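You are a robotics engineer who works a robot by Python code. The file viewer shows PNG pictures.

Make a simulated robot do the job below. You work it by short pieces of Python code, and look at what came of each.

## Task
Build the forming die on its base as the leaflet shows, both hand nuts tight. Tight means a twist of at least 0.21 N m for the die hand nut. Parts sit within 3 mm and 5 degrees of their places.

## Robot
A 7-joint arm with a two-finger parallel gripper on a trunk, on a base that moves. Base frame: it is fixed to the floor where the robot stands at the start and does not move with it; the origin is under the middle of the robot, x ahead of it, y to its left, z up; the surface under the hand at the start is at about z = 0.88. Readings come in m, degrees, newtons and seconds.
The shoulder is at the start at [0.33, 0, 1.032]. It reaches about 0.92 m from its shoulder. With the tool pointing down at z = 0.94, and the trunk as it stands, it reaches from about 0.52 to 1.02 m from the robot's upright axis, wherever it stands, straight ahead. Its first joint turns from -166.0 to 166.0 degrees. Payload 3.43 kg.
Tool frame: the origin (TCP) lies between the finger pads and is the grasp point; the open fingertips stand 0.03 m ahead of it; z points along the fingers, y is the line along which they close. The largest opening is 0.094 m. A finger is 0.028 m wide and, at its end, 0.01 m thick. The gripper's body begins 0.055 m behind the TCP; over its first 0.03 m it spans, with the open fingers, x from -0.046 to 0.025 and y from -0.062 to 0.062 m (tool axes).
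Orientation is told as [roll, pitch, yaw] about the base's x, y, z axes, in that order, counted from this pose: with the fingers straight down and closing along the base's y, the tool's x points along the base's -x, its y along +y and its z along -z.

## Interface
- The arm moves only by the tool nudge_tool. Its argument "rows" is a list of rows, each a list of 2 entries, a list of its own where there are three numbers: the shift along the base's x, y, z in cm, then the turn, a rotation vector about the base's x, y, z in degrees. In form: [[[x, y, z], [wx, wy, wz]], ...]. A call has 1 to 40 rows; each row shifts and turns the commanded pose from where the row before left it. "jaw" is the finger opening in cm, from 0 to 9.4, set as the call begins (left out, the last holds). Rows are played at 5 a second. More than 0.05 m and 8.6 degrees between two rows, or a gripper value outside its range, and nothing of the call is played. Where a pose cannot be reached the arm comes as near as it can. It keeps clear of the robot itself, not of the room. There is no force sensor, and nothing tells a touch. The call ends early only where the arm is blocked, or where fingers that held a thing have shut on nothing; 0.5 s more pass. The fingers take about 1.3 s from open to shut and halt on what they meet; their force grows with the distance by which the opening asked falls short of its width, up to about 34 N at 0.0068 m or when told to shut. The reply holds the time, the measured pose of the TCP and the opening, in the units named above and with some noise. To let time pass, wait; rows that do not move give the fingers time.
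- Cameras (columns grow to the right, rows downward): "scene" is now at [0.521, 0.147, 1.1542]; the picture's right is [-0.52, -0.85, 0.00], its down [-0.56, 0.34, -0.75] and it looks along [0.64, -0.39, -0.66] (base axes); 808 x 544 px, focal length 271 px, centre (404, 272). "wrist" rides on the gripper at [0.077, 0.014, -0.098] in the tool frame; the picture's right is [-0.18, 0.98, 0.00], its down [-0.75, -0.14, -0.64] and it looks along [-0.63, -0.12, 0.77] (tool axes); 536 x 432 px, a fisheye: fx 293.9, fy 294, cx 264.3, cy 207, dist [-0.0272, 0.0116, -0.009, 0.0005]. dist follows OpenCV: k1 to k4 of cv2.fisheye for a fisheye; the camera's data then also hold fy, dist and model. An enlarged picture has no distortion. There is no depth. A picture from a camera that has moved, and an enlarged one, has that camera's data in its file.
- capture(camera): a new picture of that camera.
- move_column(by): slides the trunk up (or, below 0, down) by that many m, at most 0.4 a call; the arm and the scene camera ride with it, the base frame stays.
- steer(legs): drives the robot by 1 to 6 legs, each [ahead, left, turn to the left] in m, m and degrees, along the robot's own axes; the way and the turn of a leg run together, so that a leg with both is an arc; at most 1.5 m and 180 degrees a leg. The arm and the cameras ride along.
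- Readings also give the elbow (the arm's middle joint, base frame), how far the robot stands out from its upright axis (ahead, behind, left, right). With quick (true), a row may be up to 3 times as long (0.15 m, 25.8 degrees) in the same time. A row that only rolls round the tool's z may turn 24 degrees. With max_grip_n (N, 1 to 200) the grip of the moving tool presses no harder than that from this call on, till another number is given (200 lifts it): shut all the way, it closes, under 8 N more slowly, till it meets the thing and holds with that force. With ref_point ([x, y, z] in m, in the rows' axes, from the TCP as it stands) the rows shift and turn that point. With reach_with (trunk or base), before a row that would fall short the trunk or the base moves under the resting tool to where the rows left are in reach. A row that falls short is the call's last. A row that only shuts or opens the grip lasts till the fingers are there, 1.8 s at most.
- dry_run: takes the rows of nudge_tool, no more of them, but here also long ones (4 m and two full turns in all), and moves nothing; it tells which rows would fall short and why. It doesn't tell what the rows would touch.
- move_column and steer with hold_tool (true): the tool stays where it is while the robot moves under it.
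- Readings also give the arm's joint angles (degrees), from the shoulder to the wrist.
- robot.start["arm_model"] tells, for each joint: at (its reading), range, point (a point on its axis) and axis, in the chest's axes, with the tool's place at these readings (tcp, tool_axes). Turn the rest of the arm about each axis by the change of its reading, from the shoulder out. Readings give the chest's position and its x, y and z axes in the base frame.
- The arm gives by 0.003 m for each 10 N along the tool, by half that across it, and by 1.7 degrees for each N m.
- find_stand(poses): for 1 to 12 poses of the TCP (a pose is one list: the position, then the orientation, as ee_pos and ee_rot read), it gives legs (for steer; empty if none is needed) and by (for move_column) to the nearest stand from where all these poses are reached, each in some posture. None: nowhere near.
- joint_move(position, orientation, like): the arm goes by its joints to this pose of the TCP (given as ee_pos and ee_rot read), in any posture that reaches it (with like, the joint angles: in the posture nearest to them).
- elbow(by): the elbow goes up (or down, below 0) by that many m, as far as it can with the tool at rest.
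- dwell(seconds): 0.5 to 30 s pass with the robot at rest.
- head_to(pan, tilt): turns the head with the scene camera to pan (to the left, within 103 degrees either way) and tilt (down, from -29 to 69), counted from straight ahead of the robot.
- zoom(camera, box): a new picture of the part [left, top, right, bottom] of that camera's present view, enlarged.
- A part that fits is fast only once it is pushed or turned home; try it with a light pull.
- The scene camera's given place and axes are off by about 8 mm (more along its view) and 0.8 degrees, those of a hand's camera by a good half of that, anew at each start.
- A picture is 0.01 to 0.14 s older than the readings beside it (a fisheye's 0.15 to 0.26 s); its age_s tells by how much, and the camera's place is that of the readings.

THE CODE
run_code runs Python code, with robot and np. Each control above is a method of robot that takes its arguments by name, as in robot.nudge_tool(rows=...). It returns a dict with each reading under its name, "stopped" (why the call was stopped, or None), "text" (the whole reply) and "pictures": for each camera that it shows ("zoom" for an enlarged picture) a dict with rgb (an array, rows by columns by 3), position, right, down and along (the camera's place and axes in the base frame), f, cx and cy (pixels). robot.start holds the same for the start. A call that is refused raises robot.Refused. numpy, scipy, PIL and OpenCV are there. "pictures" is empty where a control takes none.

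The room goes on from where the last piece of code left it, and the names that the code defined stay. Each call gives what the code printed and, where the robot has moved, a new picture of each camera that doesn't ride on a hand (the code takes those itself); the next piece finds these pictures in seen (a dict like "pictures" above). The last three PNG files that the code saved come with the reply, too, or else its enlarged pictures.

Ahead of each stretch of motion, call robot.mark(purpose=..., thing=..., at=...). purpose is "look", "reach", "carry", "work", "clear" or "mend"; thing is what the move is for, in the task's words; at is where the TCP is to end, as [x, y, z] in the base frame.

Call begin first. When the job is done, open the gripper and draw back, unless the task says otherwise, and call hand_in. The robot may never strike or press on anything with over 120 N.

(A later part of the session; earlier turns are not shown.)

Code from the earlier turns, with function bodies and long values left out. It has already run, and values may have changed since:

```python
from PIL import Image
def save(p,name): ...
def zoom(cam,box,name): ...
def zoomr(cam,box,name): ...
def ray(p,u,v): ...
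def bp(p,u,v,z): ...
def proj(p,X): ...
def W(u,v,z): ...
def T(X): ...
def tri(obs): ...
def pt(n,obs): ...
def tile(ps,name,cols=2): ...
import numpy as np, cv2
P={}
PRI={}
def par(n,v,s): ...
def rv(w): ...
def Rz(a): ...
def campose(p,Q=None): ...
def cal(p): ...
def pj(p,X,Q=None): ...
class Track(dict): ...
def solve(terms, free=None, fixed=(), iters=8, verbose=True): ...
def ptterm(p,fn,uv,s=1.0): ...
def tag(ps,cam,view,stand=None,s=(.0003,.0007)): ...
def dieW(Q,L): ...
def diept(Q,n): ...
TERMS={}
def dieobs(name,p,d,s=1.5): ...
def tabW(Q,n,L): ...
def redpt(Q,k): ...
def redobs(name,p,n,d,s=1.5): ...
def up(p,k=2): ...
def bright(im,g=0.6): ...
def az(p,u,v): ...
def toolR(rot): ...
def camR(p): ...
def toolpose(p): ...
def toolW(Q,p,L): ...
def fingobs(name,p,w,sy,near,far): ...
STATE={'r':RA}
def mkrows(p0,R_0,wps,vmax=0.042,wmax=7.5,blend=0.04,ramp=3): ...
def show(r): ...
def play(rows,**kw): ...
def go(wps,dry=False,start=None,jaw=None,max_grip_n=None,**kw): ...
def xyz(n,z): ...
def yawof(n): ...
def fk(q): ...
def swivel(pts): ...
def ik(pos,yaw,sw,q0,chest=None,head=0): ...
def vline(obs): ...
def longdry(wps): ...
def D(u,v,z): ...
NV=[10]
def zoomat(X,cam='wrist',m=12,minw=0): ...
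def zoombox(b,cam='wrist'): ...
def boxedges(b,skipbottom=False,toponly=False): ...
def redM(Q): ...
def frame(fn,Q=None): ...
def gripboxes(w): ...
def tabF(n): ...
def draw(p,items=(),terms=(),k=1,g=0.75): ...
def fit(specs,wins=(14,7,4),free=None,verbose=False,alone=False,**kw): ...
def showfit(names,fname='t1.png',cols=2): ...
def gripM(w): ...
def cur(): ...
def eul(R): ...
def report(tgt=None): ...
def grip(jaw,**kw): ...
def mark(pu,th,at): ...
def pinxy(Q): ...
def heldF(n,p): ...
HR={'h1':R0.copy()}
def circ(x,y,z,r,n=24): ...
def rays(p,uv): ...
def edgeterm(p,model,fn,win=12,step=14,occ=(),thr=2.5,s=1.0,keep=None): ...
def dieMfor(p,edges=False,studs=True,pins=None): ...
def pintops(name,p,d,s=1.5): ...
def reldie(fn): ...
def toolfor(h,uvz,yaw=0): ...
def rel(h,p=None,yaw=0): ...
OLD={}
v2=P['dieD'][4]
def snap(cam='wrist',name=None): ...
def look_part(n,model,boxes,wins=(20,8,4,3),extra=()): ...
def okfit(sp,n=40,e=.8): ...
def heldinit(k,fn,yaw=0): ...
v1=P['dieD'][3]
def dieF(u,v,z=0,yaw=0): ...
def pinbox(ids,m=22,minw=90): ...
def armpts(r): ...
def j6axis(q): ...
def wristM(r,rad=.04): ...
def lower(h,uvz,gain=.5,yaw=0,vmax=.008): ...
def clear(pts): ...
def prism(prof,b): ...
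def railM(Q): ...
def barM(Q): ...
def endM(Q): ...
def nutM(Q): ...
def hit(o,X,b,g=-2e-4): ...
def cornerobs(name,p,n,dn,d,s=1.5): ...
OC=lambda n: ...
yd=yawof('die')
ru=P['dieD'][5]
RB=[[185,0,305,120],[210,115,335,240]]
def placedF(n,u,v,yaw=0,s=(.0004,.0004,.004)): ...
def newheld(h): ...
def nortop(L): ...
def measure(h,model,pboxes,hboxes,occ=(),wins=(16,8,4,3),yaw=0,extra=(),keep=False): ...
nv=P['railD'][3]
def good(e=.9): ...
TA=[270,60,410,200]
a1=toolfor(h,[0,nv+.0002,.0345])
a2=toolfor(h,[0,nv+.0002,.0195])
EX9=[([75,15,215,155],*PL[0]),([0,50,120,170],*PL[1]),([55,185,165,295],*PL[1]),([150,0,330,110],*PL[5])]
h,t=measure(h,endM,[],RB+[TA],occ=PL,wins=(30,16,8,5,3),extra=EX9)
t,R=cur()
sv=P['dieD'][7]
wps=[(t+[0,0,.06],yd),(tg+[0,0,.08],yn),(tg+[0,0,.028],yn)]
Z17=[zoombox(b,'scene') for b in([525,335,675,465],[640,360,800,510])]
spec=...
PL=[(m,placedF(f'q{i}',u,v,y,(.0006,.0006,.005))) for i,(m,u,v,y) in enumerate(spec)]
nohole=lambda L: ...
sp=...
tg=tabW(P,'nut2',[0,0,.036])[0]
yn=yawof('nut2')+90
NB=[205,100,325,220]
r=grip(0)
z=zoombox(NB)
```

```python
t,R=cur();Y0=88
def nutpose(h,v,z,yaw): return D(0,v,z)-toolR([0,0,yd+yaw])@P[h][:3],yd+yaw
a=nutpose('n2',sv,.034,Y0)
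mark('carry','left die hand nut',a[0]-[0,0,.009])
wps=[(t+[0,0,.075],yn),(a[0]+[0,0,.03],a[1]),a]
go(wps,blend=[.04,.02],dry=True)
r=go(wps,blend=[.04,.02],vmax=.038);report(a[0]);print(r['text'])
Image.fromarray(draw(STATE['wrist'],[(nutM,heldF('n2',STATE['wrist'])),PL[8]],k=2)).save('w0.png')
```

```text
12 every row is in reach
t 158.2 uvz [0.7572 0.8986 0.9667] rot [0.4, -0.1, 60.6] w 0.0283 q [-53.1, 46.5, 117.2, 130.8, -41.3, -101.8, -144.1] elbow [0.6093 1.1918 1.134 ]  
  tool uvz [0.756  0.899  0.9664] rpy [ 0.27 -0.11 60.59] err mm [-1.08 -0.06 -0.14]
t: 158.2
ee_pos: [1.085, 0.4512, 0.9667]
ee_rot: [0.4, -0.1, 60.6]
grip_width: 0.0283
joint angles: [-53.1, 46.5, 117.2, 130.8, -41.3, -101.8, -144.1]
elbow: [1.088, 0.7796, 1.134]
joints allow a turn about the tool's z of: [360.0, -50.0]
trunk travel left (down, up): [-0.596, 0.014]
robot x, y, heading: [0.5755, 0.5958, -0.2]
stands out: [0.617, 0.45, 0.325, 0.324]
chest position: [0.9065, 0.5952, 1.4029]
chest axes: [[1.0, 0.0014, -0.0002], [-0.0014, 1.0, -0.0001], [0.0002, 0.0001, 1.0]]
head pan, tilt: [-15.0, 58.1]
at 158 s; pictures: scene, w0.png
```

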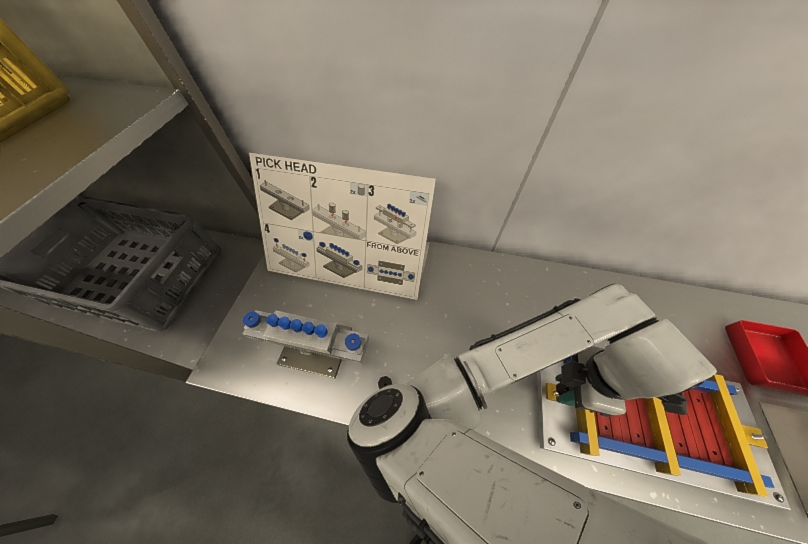

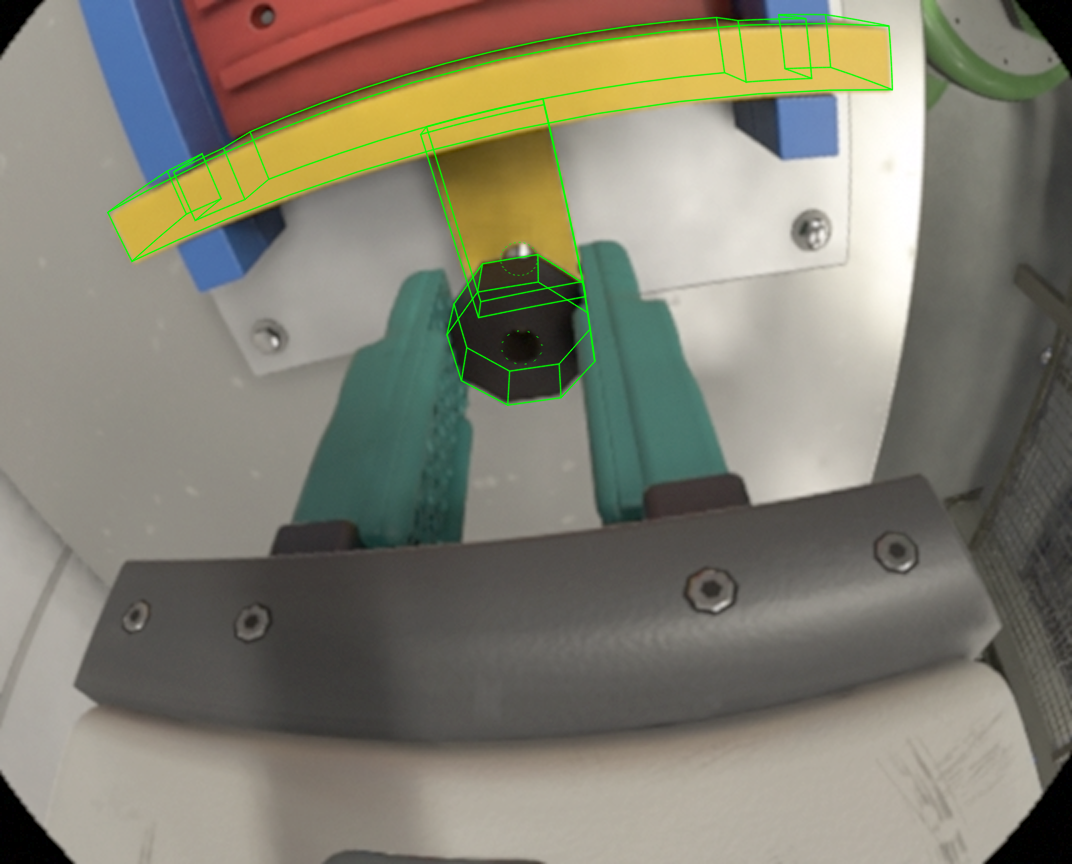

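```python
def autobox(X,p=None,m=14,minw=90,maxw=170):
    p=p or STATE['wrist'];o,R=campose(p);X=np.atleast_2d(X)
    if ((X-o)@R)[:,2].min()<.02: return None
    uv=pj(p,X);c=uv.mean(0)
    if not(20<c[0]<516 and 8<c[1]<270-.06*c[0]): return None
    hh=min(max((uv.max(0)-uv.min(0)).max()/2+m,minw/2),maxw/2);c=np.clip(c,hh,[536-hh,432-hh]);return [c[0]-hh,c[1]-hh,c[0]+hh,c[1]+hh]
def landmarks(s):
    e=8 if s>0 else 7;pl=0 if s>0 else 2;out=[]
    for pts,ids in [([[-.016,s*.14,.01],[.016,s*.196,0],[.016,s*.14,0],[-.016,s*.196,.01]],[e]),
        ([[.1,s*.12,.033],[.06,s*.156,0],[.085,s*.156,.033]],[e,4]),([[-.1,s*.12,.033],[-.06,s*.156,0],[-.085,s*.156,.033]],[e,5]),
        ([[.03,s*.08,.013],[.06,s*.11,.013]],[pl]),([[-.03,s*.08,.013],[-.06,s*.11,.013]],[pl])]:
        b=autobox(dieW(P,pts))
        if b is not None: out.append((b,ids))
    return out
def nutmeasure(h,s,held=True,wins=(24,12,6,3),zs=.003):
    cur();p=STATE['wrist'];k=h.split('_')[0]+f'_{NV[0]}';HR[k]=HR[h]
    par(k,P[h],[.002,.0005 if held else .002,zs,.01,.015,.05 if held else .3]);oc=[(nutM,heldF(k,p))];sp={}
    z=zoombox(NB);fit({k:(z,nutM,heldF(k,p))},wins=(30,15,8,4,3),free=[k],alone=True,verbose=True)
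    for j,(b,ids) in enumerate(landmarks(s)):
        z=zoombox(b)
        for i in ids: sp[f'{k}x{j}_{i}']=(z,*PL[i],dict(occ=oc+PL[:i]+PL[i+1:],keep=nohole if i>6 else None))
    fit(sp,wins=wins,free=[p['view']],alone=True,verbose=True)
    tile([cv2.resize(draw(TERMS[n].p,[(TERMS[n].model,TERMS[n].fn)],[TERMS[n]]),None,fx=.7,fy=.7,interpolation=cv2.INTER_AREA) for n in [k]+list(sp)],'t1.png',4)
    for n in [k]+list(sp): OLD[n]=TERMS.pop(n)
    t,R=reldie(heldF(k,p));t=t-[0,s*sv,0];tt,Rt=reldie(lambda Q,L:toolW(Q,p,L))
    print('  NUT from stud axis/base mm',(t*1000).round(2),'tilt',np.degrees(R[:2,2]).round(2),'yaw',np.degrees(np.arctan2(R[1,0],R[0,0])).round(2),'| tool',((tt-[0,s*sv,0])*1000).round(2),'yaw',(eul(cur()[1])[2]-yd).round(2))
    return k,t
h,t=nutmeasure('n2',1)
S=snap('scene');z=zoombox([500,350,635,440],'scene');tile([z,draw(z,[(nutM,heldF(h,STATE['wrist']))])],'t2.png')
```

```text
n2_78 [ 0.13  0.13 33.88 -6.81  1.18 -0.68] +- [0.22 0.14 0.29 6.6  5.47 6.68]
{'n2_78': (74, 0.06)}
v78 [-0.16 -1.25  0.39  0.6   0.43 -0.6 ] +- [0.24 0.2  0.07 1.41 1.5  0.44]
{'n2_78x0_8': (82, 0.18), 'n2_78x1_8': (70, 0.38), 'n2_78x1_4': (110, 0.46), 'n2_78x2_8': (63, 0.23), 'n2_78x2_5': (80, 0.69), 'n2_78x3_0': (72, 0.35)}
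  NUT from stud axis/base mm [-0.87 -1.14 34.21] tilt [ 0.7  -0.08] yaw 87.78 | tool [-0.56 -1.1  68.09] yaw 87.77
at 158 s; pictures: t1.png, t2.png
```

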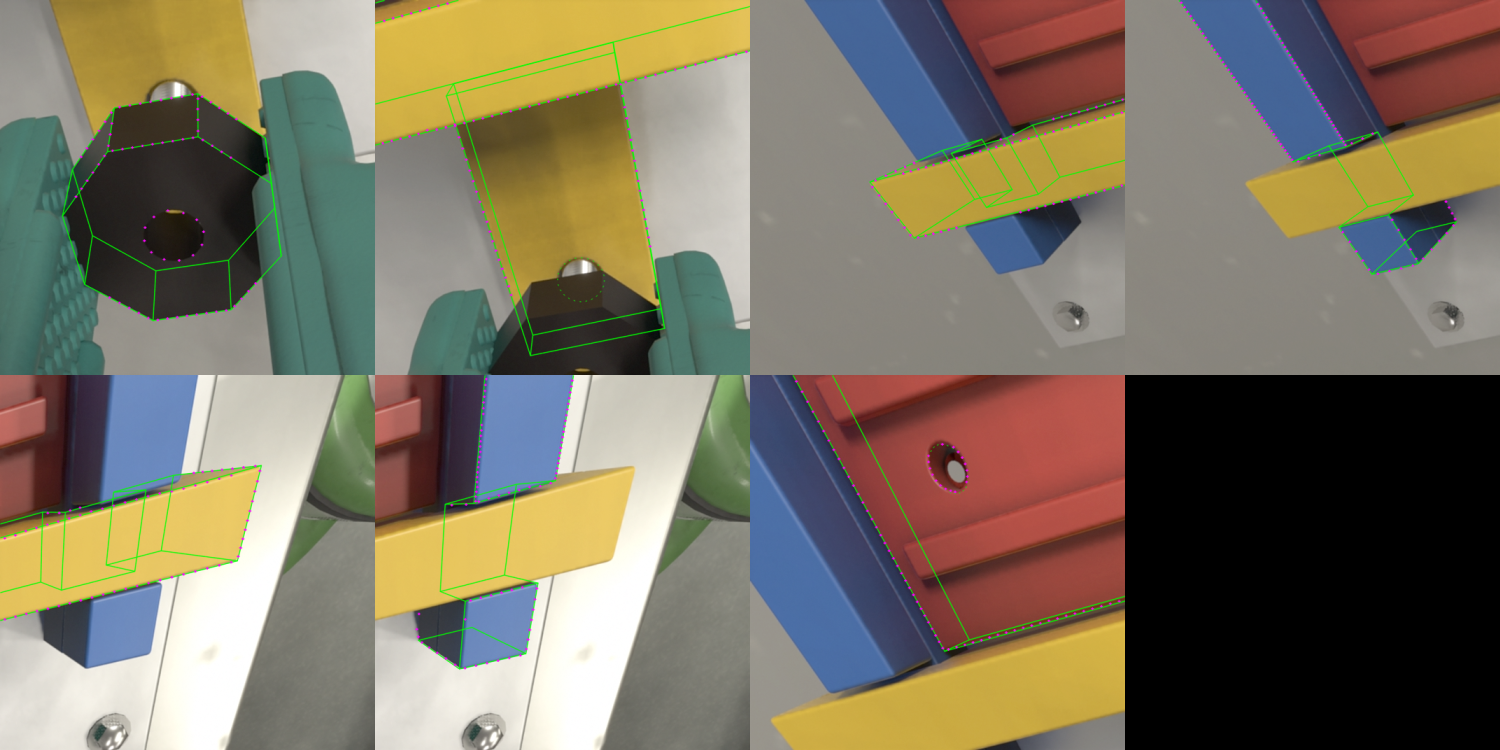

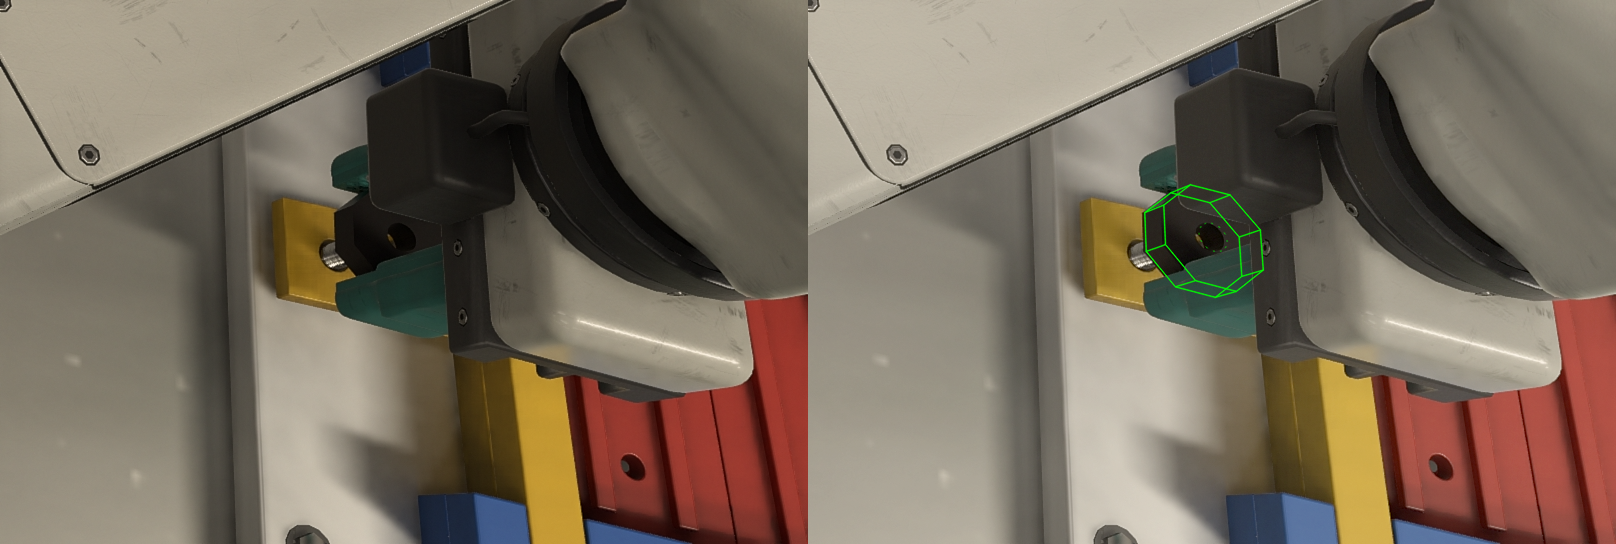

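```python
Y0=100
a1=nutpose(h,sv,.029,Y0);a2=nutpose(h,sv,.0215,Y0)
t0,R0_=cur()
r=go([a1,a2],vmax=.005,blend=.001);CZ=.0215
h,t=nutmeasure(h,1)
```

```text
t 159.7 uvz [0.7564 0.8996 0.9547] rot [-0.1, 0.1, 72.7] w 0.0283 q [-57.6, 43.6, 119.0, 129.9, -38.1, -101.9, -151.8] elbow [0.5877 1.1847 1.1202]  
n2_80 [ 0.13  0.13 33.86 -7.11  1.54 -1.24] +- [0.21 0.14 0.28 6.73 5.64 6.56]
{'n2_80': (69, 0.09)}
v80 [ 0.89 -0.97  0.12 -1.1  -1.13 -0.19] +- [0.23 0.2  0.06 1.55 1.49 0.51]
{'n2_80x0_8': (66, 0.18), 'n2_80x1_8': (56, 0.36), 'n2_80x1_4': (105, 0.36), 'n2_80x2_8': (59, 0.35), 'n2_80x2_5': (72, 0.13)}
  NUT from stud axis/base mm [ 0.16  0.36 21.52] tilt [0.29 0.26] yaw 99.9 | tool [ 0.22  0.58 55.38] yaw 99.86
at 160 s; pictures: scene, t1.png
```

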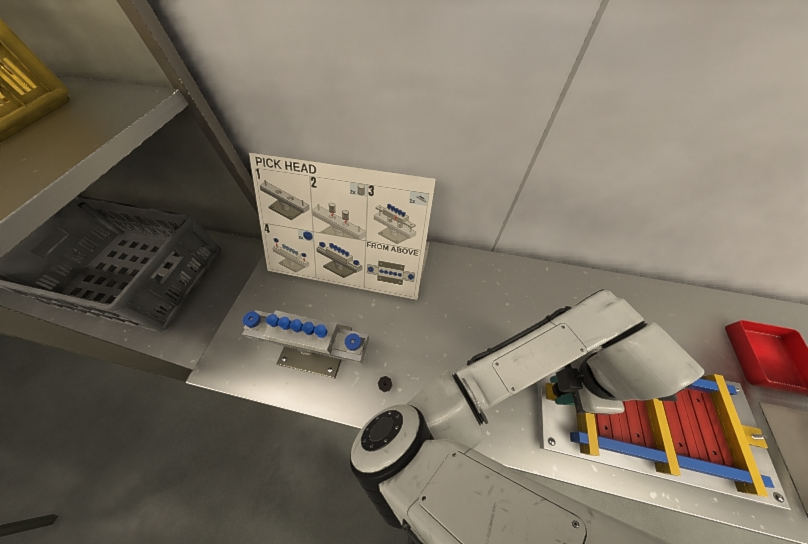

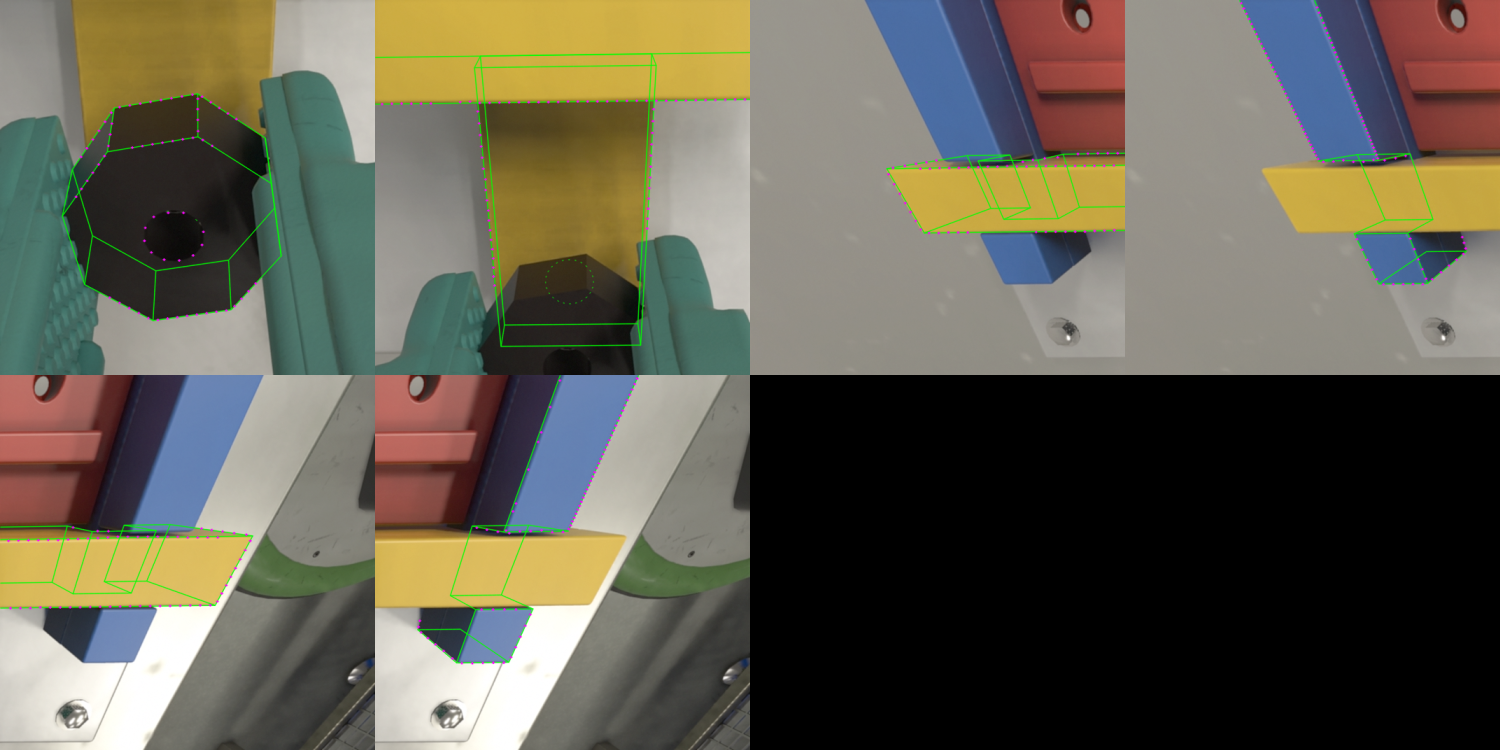

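```python
r=play([[[0,0,-.2],[0,0,0]]]*3);CZ-=.006
h,t=nutmeasure(h,1)
```

```text
t 160.6 uvz [0.7563 0.8996 0.9496] rot [-0.2, 0.2, 72.7] w 0.0283 q [-57.8, 43.6, 119.8, 129.3, -37.6, -100.9, -151.6] elbow [0.586  1.1823 1.1195]  
n2_81 [ 0.17  0.09 33.92 -4.01 -3.34 -1.22] +- [0.21 0.14 0.28 6.69 5.5  6.63]
{'n2_81': (70, 0.11)}
v81 [ 0.78  0.17  0.22 -0.68 -1.   -0.67] +- [0.22 0.19 0.06 1.56 1.47 0.52]
{'n2_81x0_8': (62, 0.23), 'n2_81x1_8': (57, 0.28), 'n2_81x1_4': (102, 0.32), 'n2_81x2_8': (58, 0.42), 'n2_81x2_5': (67, 0.09)}
  NUT from stud axis/base mm [ 0.12 -0.34 15.6 ] tilt [0.2  0.07] yaw 99.88 | tool [ 0.15 -0.03 49.52] yaw 99.84
at 161 s; pictures: scene, t1.png
```

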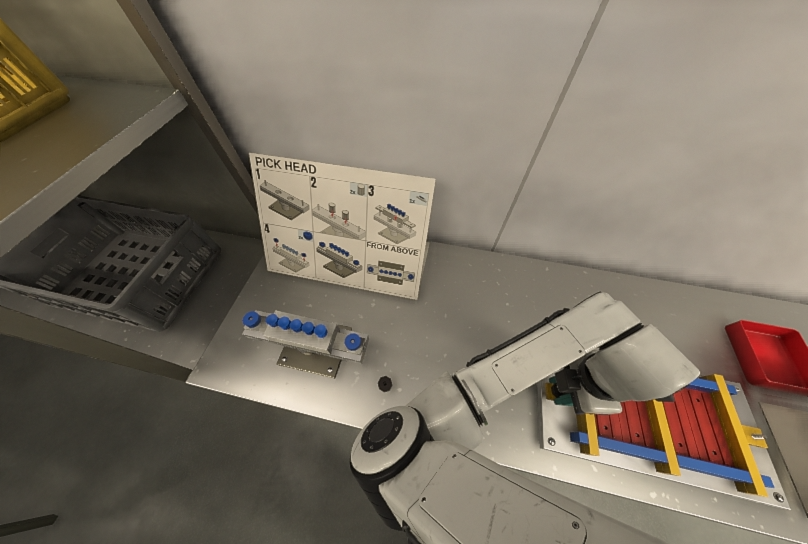

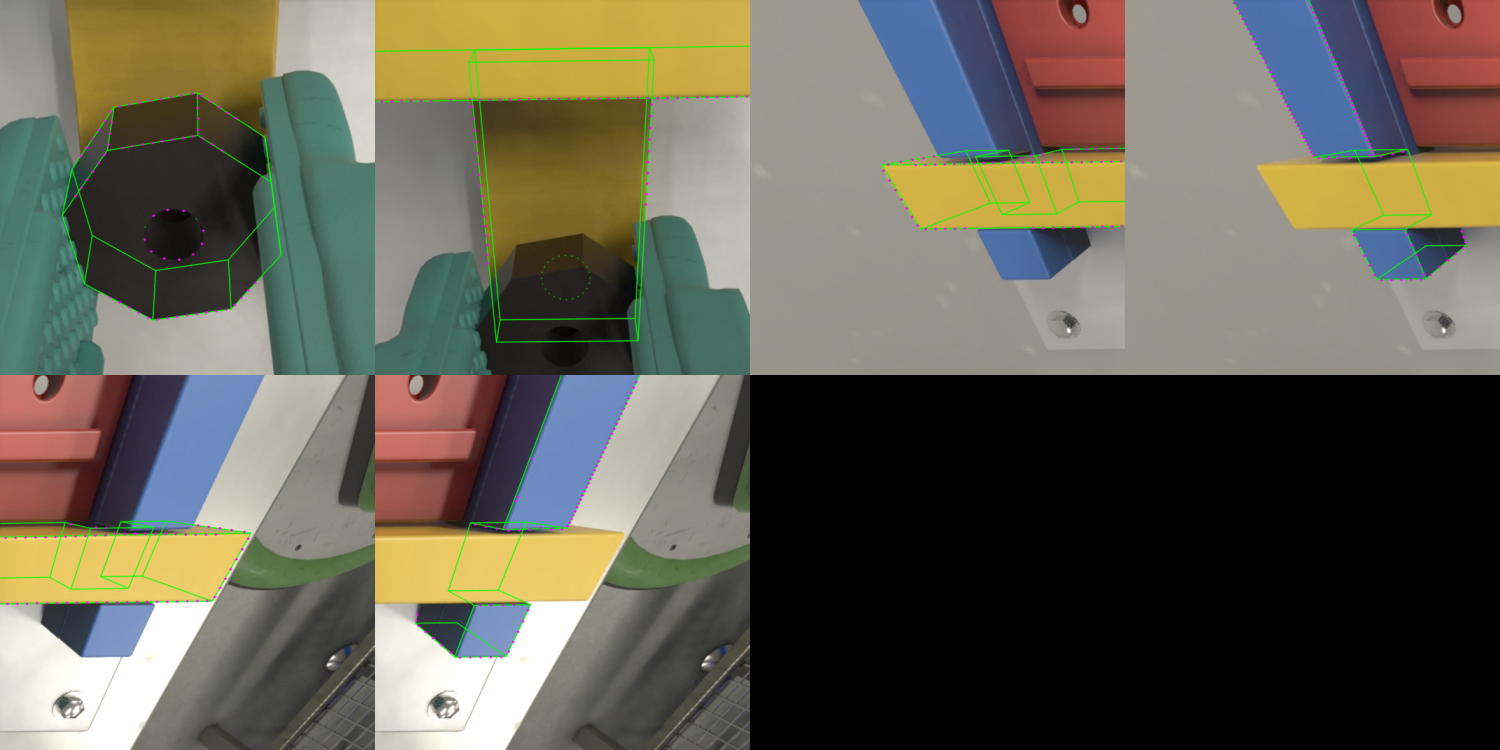

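```python
r=play([[[0,0,-.2],[0,0,0]]]*3);CZ-=.006
h,t=nutmeasure(h,1)
S=snap('scene');z=zoombox([520,365,610,425],'scene');Image.fromarray(bright(up(z,1))).save('t2.png')
for rows in ([[[0,0,0],[0,0,-20]]]*16,):
    try: print(robot.dry_run(rows=rows)['text'])
    except Exception as e: print(e)
```

```text
t 161.3 uvz [0.7562 0.8996 0.9496] rot [-0.2, 0.2, 72.7] w 0.0283 q [-57.9, 43.6, 119.8, 129.2, -37.6, -100.8, -151.5] elbow [0.5833 1.182  1.122 ]  
n2_82 [ 0.15  0.09 33.93 -2.39 -4.22 -1.14] +- [0.21 0.14 0.28 6.67 5.49 6.6 ]
{'n2_82': (70, 0.09)}
v82 [ 0.73  0.05  0.08 -0.59 -1.27 -0.67] +- [0.22 0.19 0.06 1.55 1.46 0.52]
{'n2_82x0_8': (64, 0.28), 'n2_82x1_8': (56, 0.31), 'n2_82x1_4': (102, 0.35), 'n2_82x2_8': (60, 0.35), 'n2_82x2_5': (65, 0.08)}
  NUT from stud axis/base mm [ 0.16 -0.36 15.4 ] tilt [0.08 0.04] yaw 99.86 | tool [ 0.16 -0.05 49.34] yaw 99.83
every row is in reach
at 161 s; pictures: scene, t1.png, t2.png
```

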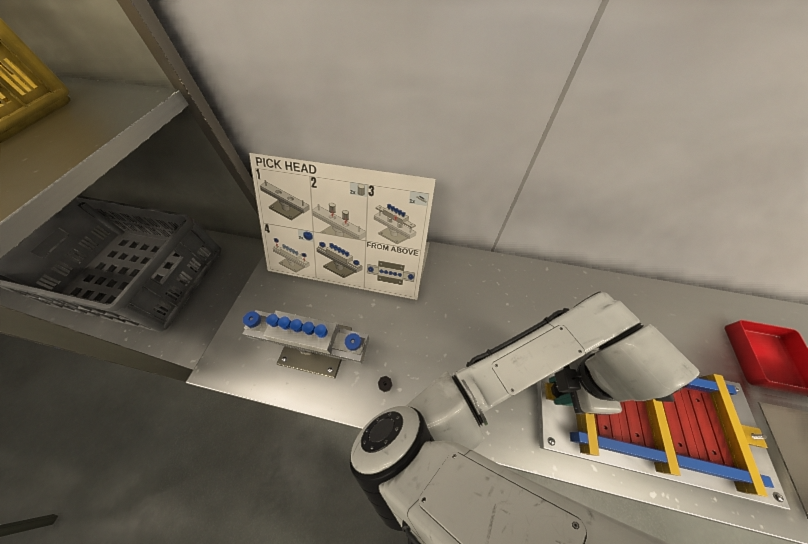

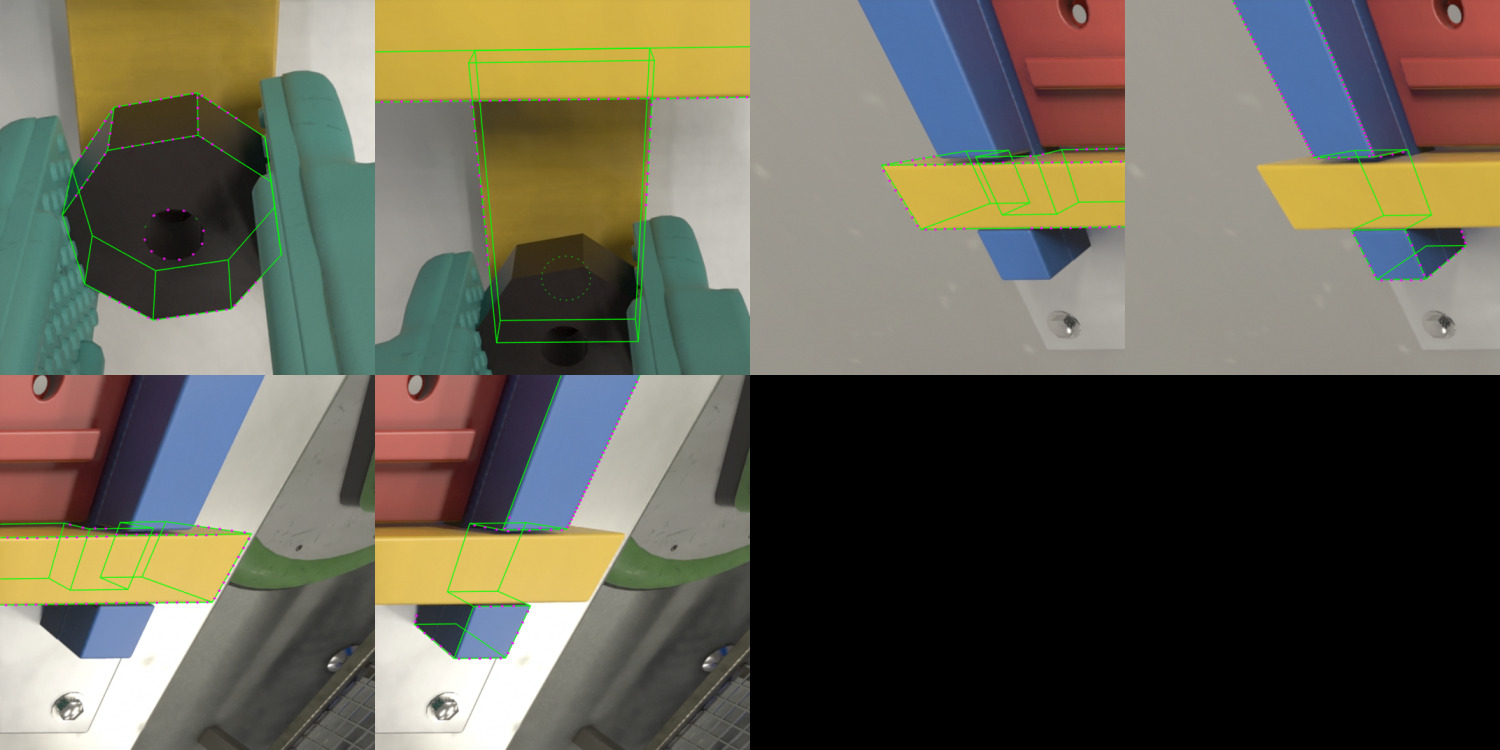

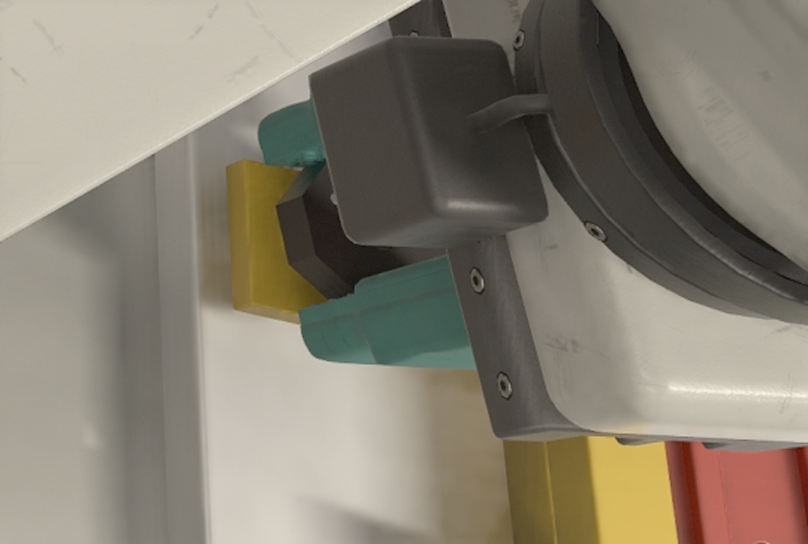

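```python
def rollrows(deg,wmax=22):
    n=1
    while True:
        w=np.minimum(1,np.minimum(np.arange(1,n+1),np.arange(n,0,-1))/2)
        if w.sum()*wmax>=abs(deg): break
        n+=1
    return [[[0,0,0],[0,0,float(deg*x/w.sum())]] for x in w]
def roll(deg,wmax=22,**kw):
    r=play(rollrows(deg,wmax),**kw);STATE['yaw']+=deg;return r
mark('work','left die hand nut',D(0,sv,.0435))
r=roll(-135)
h,t=nutmeasure(h,1)
```

```text
t 163.3 uvz [0.7557 0.8988 0.9496] rot [-0.5, 0.0, -62.0] w 0.0283 q [-23.7, 76.4, 129.3, 126.5, -53.8, -68.9, -52.5] elbow [0.7779 1.2017 1.2913]  
n2_84 [ 0.19  0.09 33.81 -4.87 -2.79 -0.11] +- [0.21 0.13 0.26 6.6  6.23 8.28]
{'n2_84': (61, 0.09)}
v84 [-0.12 -0.51  0.36 -0.61  1.78  6.43] +- [0.25 0.19 0.21 1.44 1.55 1.08]
{'n2_84x0_8': (20, 0.97), 'n2_84x1_8': (13, 0.99), 'n2_84x1_5': (3, 0.28), 'n2_84x2_0': (15, 1.19)}
  NUT from stud axis/base mm [-0.36 -0.9  16.92] tilt [0.06 0.29] yaw -34.5 | tool [-0.04 -0.83 50.73] yaw -34.47
at 163 s; pictures: scene, t1.png
```

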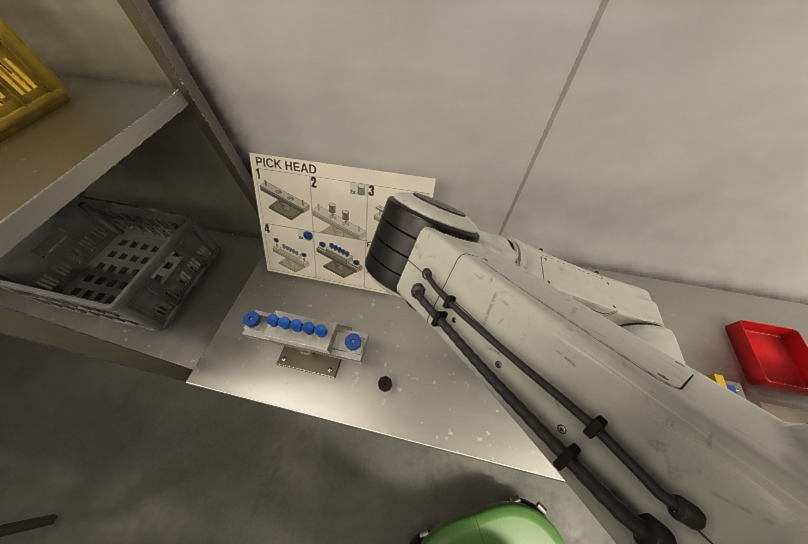

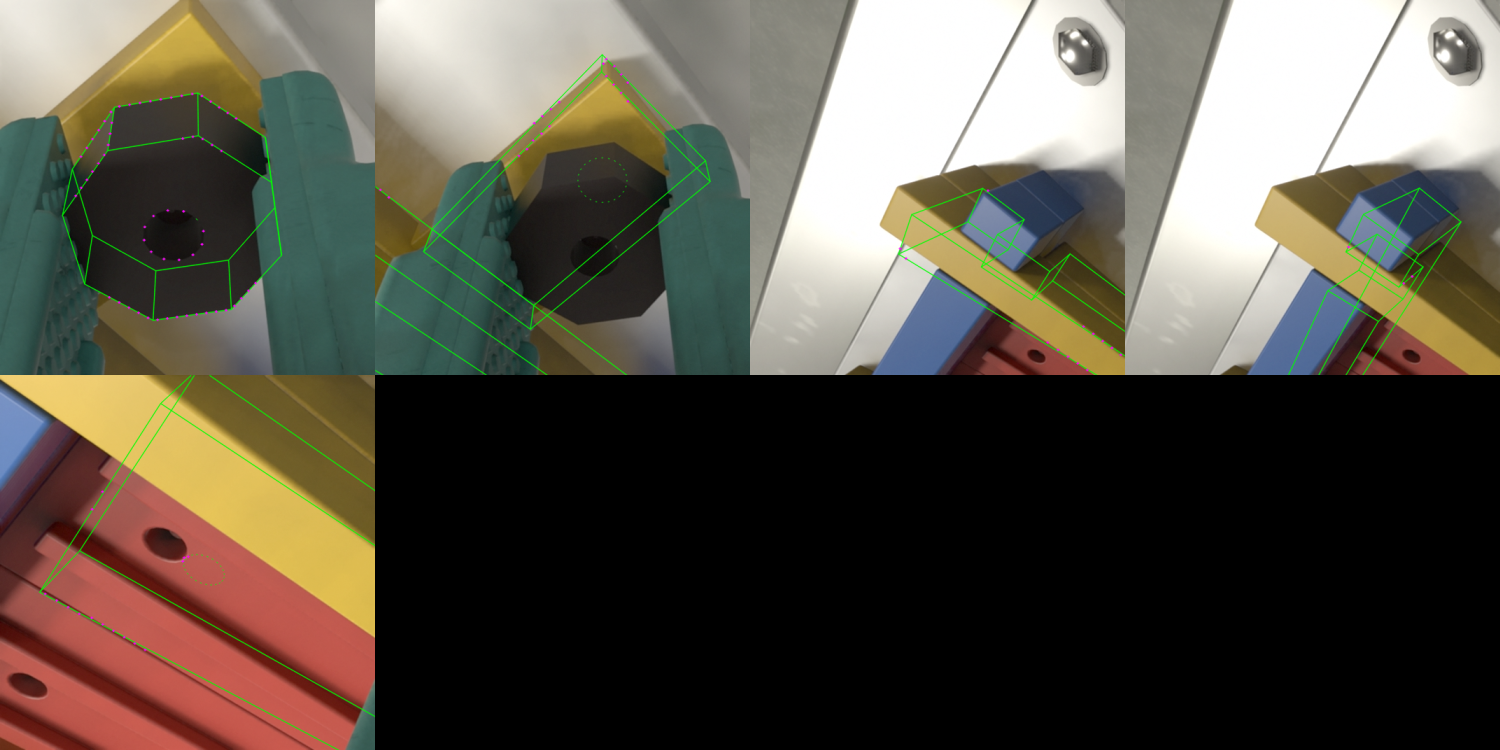

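```python
def setyaw(p,dy):
    t,R=toolpose(p);o=np.array(p['position']);d=Rz(dy)@(o-t)+t-o;v=p['view'];par(v,np.r_[d,0,0,dy],[.001]*3+[.003,.003,.01])
def yawsearch(s,rng=np.arange(-6,6.1,.5)):
    cur();p=STATE['wrist'];best=[]
    for dy in rng:
        setyaw(p,np.radians(dy));n=0
        for i in ([8,0] if s>0 else [7,2])+[4,5,6]: n+=len(edgeterm(p,*PL[i],win=1.5,step=6,occ=PL[:i]+PL[i+1:],thr=5).meas)
        best.append(n)
    dy=rng[int(np.argmax(best))];setyaw(p,np.radians(dy));print('yaw lag',dy,max(best))
yawsearch(1);h,t=nutmeasure(h,1);print(STATE['r']['text'])
```

```text
yaw lag 2.5 70
n2_84 [ 0.22 -0.29 33.8  -7.19 -2.26 -0.26] +- [0.21 0.13 0.26 6.71 6.05 8.57]
{'n2_84': (62, 0.06)}
v84 [-3.9  -2.09 -0.76  5.6   3.17 68.87] +- [0.37 0.18 0.22 1.47 2.26 1.6 ]
{'n2_84x0_8': (35, 0.7), 'n2_84x1_8': (35, 0.71), 'n2_84x1_5': (26, 1.32), 'n2_84x2_0': (30, 1.05)}
  NUT from stud axis/base mm [-0.4  -0.2  15.32] tilt [ 0.25 -0.11] yaw -30.91 | tool [ 0.27  0.04 49.12] yaw -30.89
t: 163.3
ee_pos: [1.0838, 0.4521, 0.9496]
ee_rot: [-0.5, 0.0, -62.0]
grip_width: 0.0283
joint angles: [-23.7, 76.4, 129.3, 126.5, -53.8, -68.9, -52.5]
elbow: [1.2424, 0.7111, 1.2913]
joints allow a turn about the tool's z of: [250.0, -190.0]
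trunk travel left (down, up): [-0.596, 0.014]
robot x, y, heading: [0.5755, 0.5958, -0.2]
stands out: [0.747, 0.45, 0.325, 0.324]
chest position: [0.9061, 0.5952, 1.4028]
chest axes: [[1.0, 0.0014, 0.0001], [-0.0014, 1.0, 0.0], [-0.0001, 0.0, 1.0]]
head pan, tilt: [-15.0, 58.1]
at 163 s; pictures: t1.png
```

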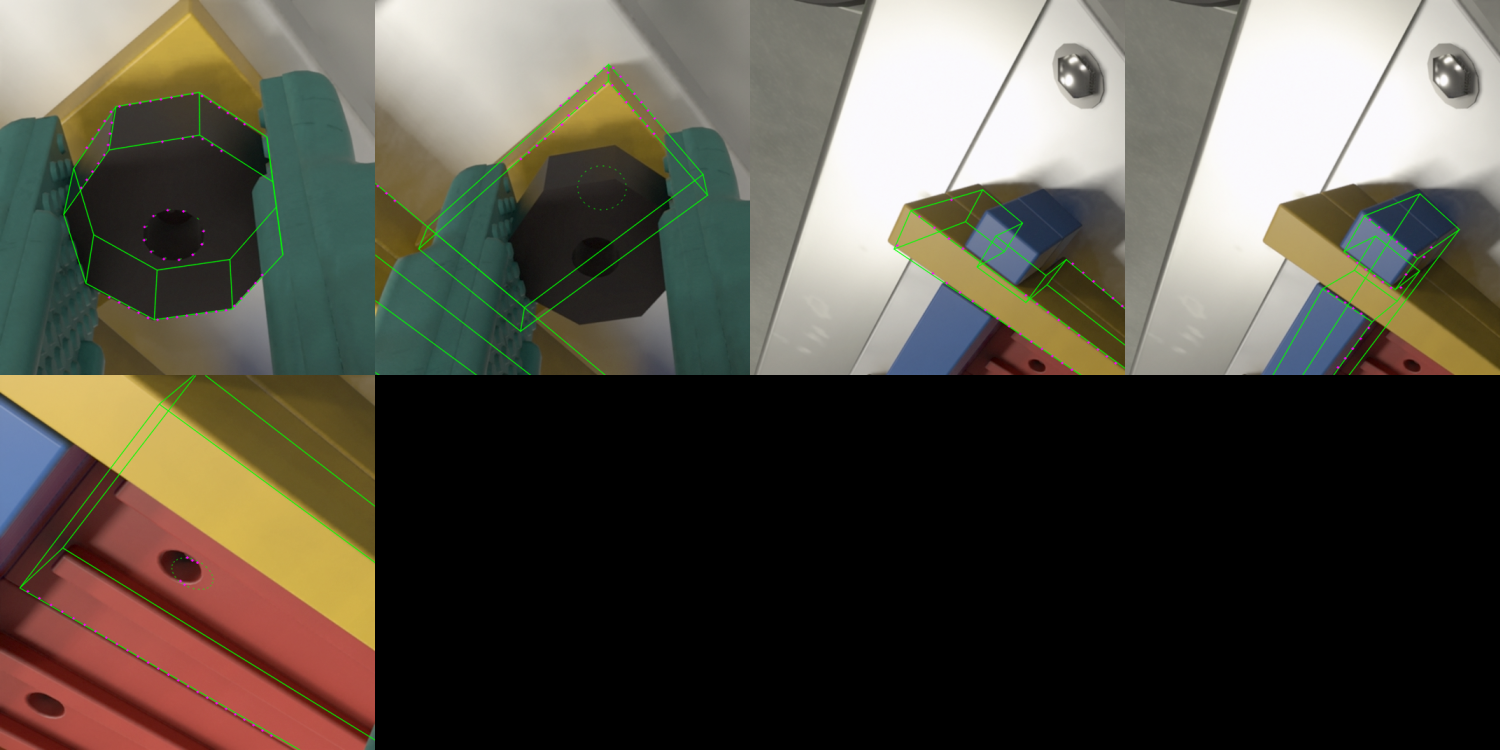

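```python
r=robot.dwell(seconds=.5);STATE['r']=r;show(r)
P[h][1]=.0001
h,t=nutmeasure(h,1)
```

```text
t 163.8 uvz [0.7557 0.8988 0.9496] rot [-0.5, 0.0, -62.1] w 0.0283 q [-23.6, 76.4, 129.3, 126.6, -53.8, -68.9, -52.5] elbow [0.7779 1.2017 1.2913]  
n2_85 [ 0.2   0.13 33.77 -7.06 -2.02  0.09] +- [0.21 0.14 0.28 6.72 5.34 8.42]
{'n2_85': (69, 0.08)}
v85 [ 0.79 -0.07 -1.9   0.21 -0.19 -3.51] +- [0.24 0.16 0.19 1.16 1.5  0.8 ]
{'n2_85x0_8': (54, 1.18), 'n2_85x1_8': (49, 0.35), 'n2_85x1_5': (50, 0.56), 'n2_85x2_0': (59, 0.57)}
  NUT from stud axis/base mm [-0.05 -0.29 14.72] tilt [-0.09  0.05] yaw -35.16 | tool [ 0.19 -0.32 48.49] yaw -35.11
at 164 s; pictures: scene, t1.png
```

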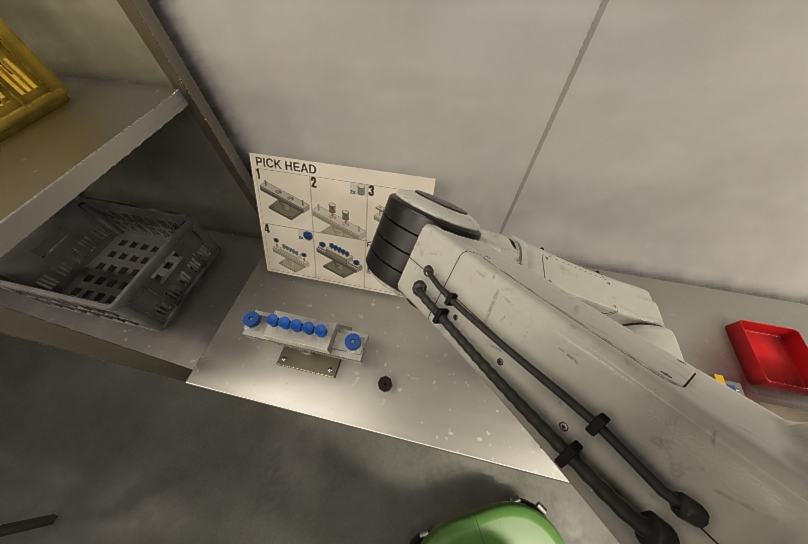

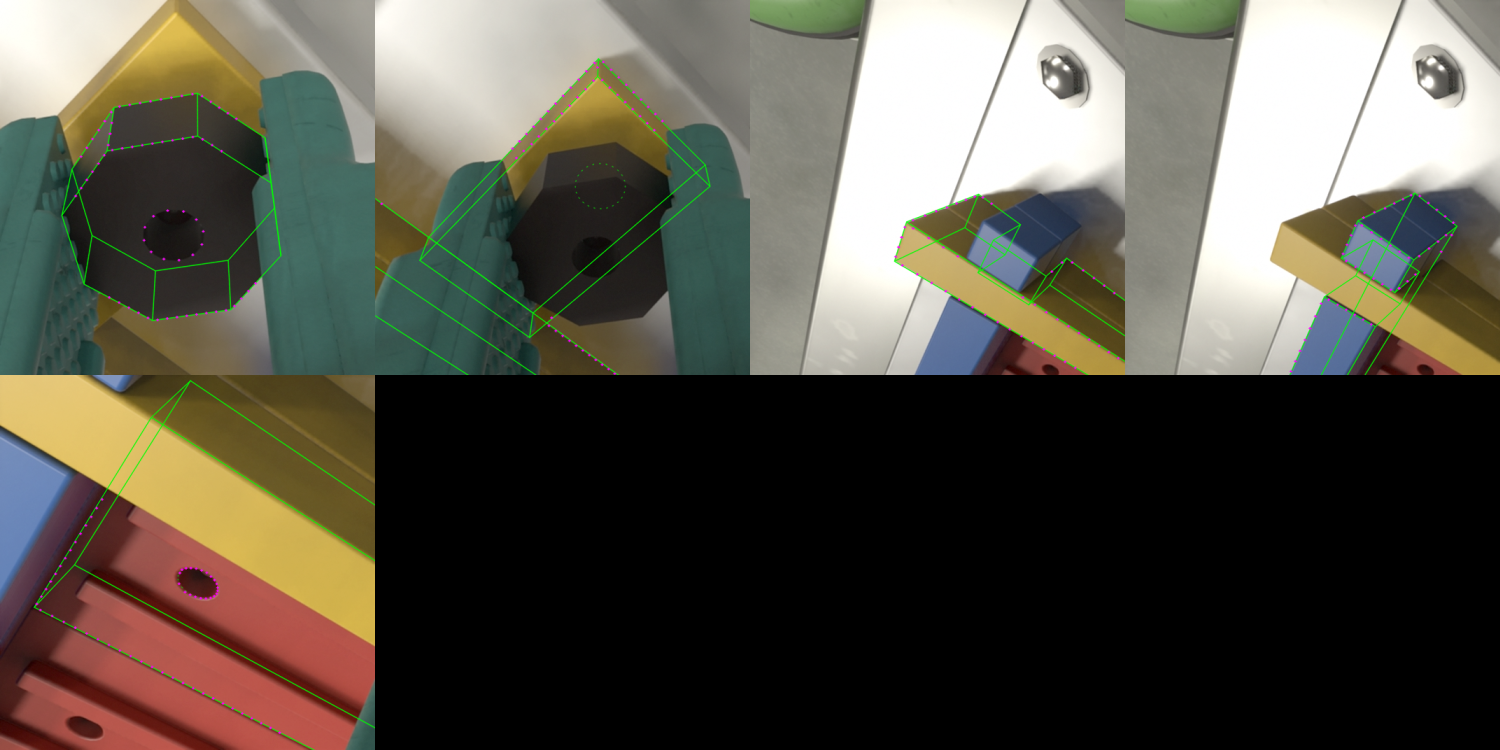

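```python
ZR=[[0,0,0],[0,0,0]]
def roll(deg,wmax=22,settle=2,**kw):
    r=play(rollrows(deg,wmax)+[ZR]*settle,**kw);STATE['yaw']+=deg;return r
print(robot.dry_run(rows=rollrows(-225))['text'])
r=roll(-225)
h,t=nutmeasure(h,1);print(r["joints allow a turn about the tool's z of"])
```

```text
every row is in reach
t 166.6 uvz [0.7568 0.8992 0.9477] rot [-0.2, -0.1, 73.2] w 0.0283 q [-1.1, 92.8, 142.8, 126.5, -54.3, -48.2, 148.8] elbow [0.8712 1.1015 1.3865]  
n2_86 [ 0.24  0.1  33.73 -3.64  0.9   0.61] +- [0.22 0.14 0.28 6.56 5.79 6.64]
{'n2_86': (69, 0.1)}
v86 [ 0.72  0.69 -0.67  0.14 -1.15  4.31] +- [0.21 0.19 0.06 1.6  1.46 0.52]
{'n2_86x0_8': (63, 0.24), 'n2_86x1_8': (51, 0.42), 'n2_86x1_4': (99, 0.16), 'n2_86x2_8': (58, 0.41), 'n2_86x2_5': (65, 0.16)}
  NUT from stud axis/base mm [ 0.08 -0.39 14.1 ] tilt [-0.    0.08] yaw 100.59 | tool [ 0.02 -0.14 47.83] yaw 100.67
[30.0, -360.0]
at 167 s; pictures: scene, t1.png
```

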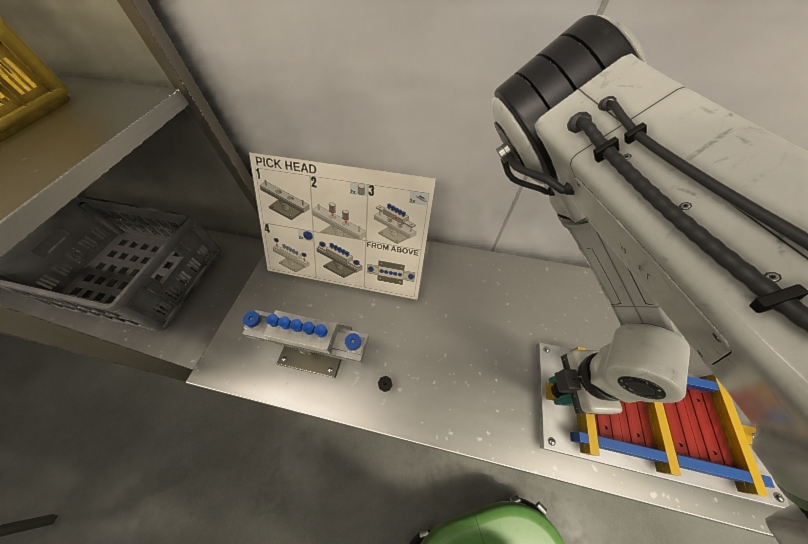

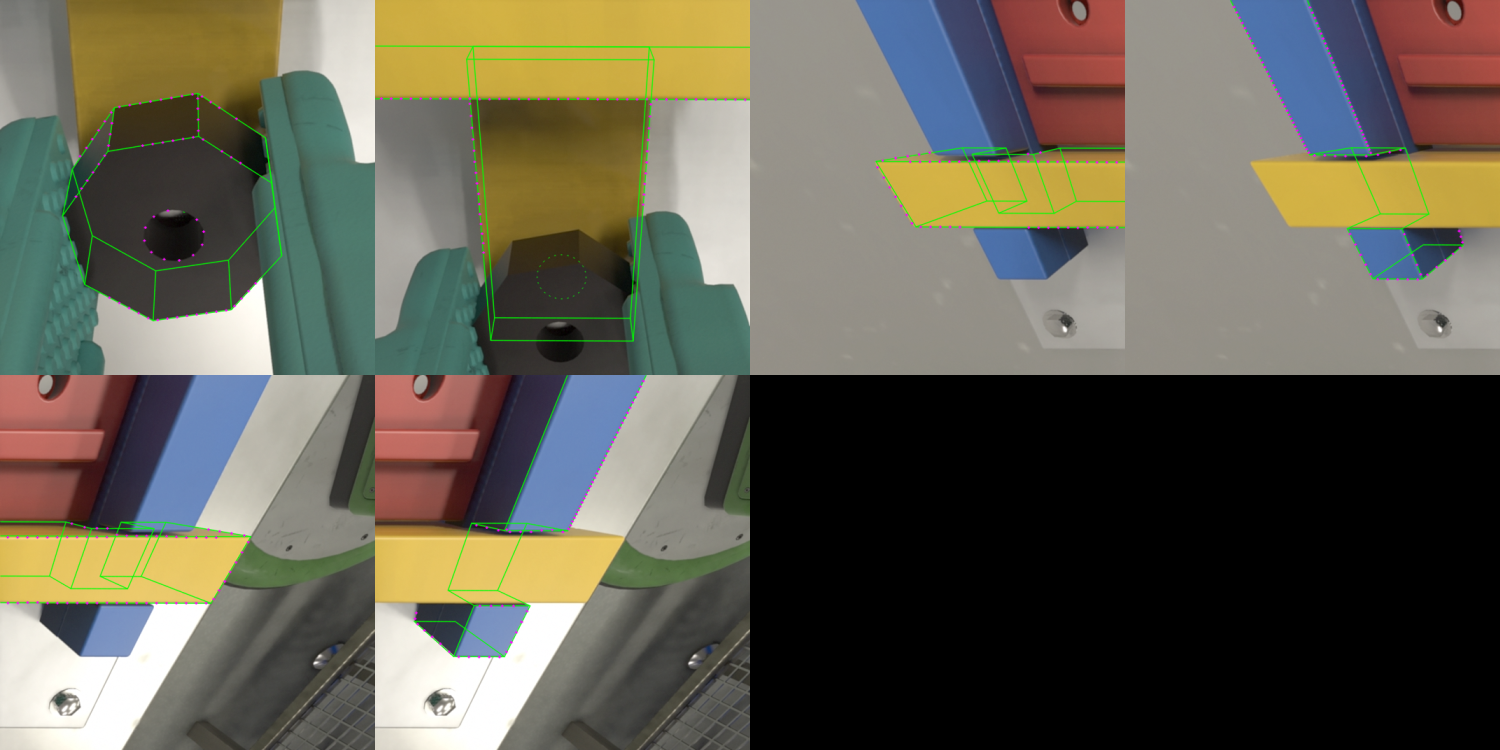

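```python
r=play([[[0,0,.27],[0,0,0]]]+[ZR]*2,jaw=4.0)
if r['grip_width']<.037: r=grip(4.0)
print(robot.dry_run(rows=rollrows(360,23.5))['text'])
r=roll(360,23.5)
h,t=nutmeasure(h,1,held=False)
```

```text
t 167.5 uvz [0.7569 0.9005 0.9455] rot [-0.2, -0.1, 73.2] w 0.0395 q [-1.2, 92.5, 143.1, 126.2, -54.0, -48.0, 148.9] elbow [0.8681 1.1031 1.3859]  
every row is in reach
t 171.5 uvz [0.757  0.9005 0.9455] rot [-0.2, -0.1, 73.1] w 0.0395 q [-71.0, 34.5, 122.7, 130.2, -29.8, -107.3, -139.5] elbow [0.5351 1.1394 1.0829]  
n2_87 [ 1.31  1.02 31.46 -1.98  0.89  0.92] +- [0.2  0.13 0.24 6.56 6.65 6.5 ]
{'n2_87': (99, 0.08)}
v87 [ 1.74  0.87 -0.52 -0.46 -1.83 -0.35] +- [0.21 0.18 0.06 1.56 1.43 0.52]
{'n2_87x0_8': (73, 0.23), 'n2_87x1_8': (54, 0.24), 'n2_87x1_4': (100, 0.24), 'n2_87x2_8': (60, 0.39), 'n2_87x2_5': (64, 0.09)}
  NUT from stud axis/base mm [ 0.13 -0.32 14.18] tilt [-0.08 -0.05] yaw 100.19 | tool [ 0.8   1.09 45.64] yaw 100.28
at 172 s; pictures: scene, t1.png
```

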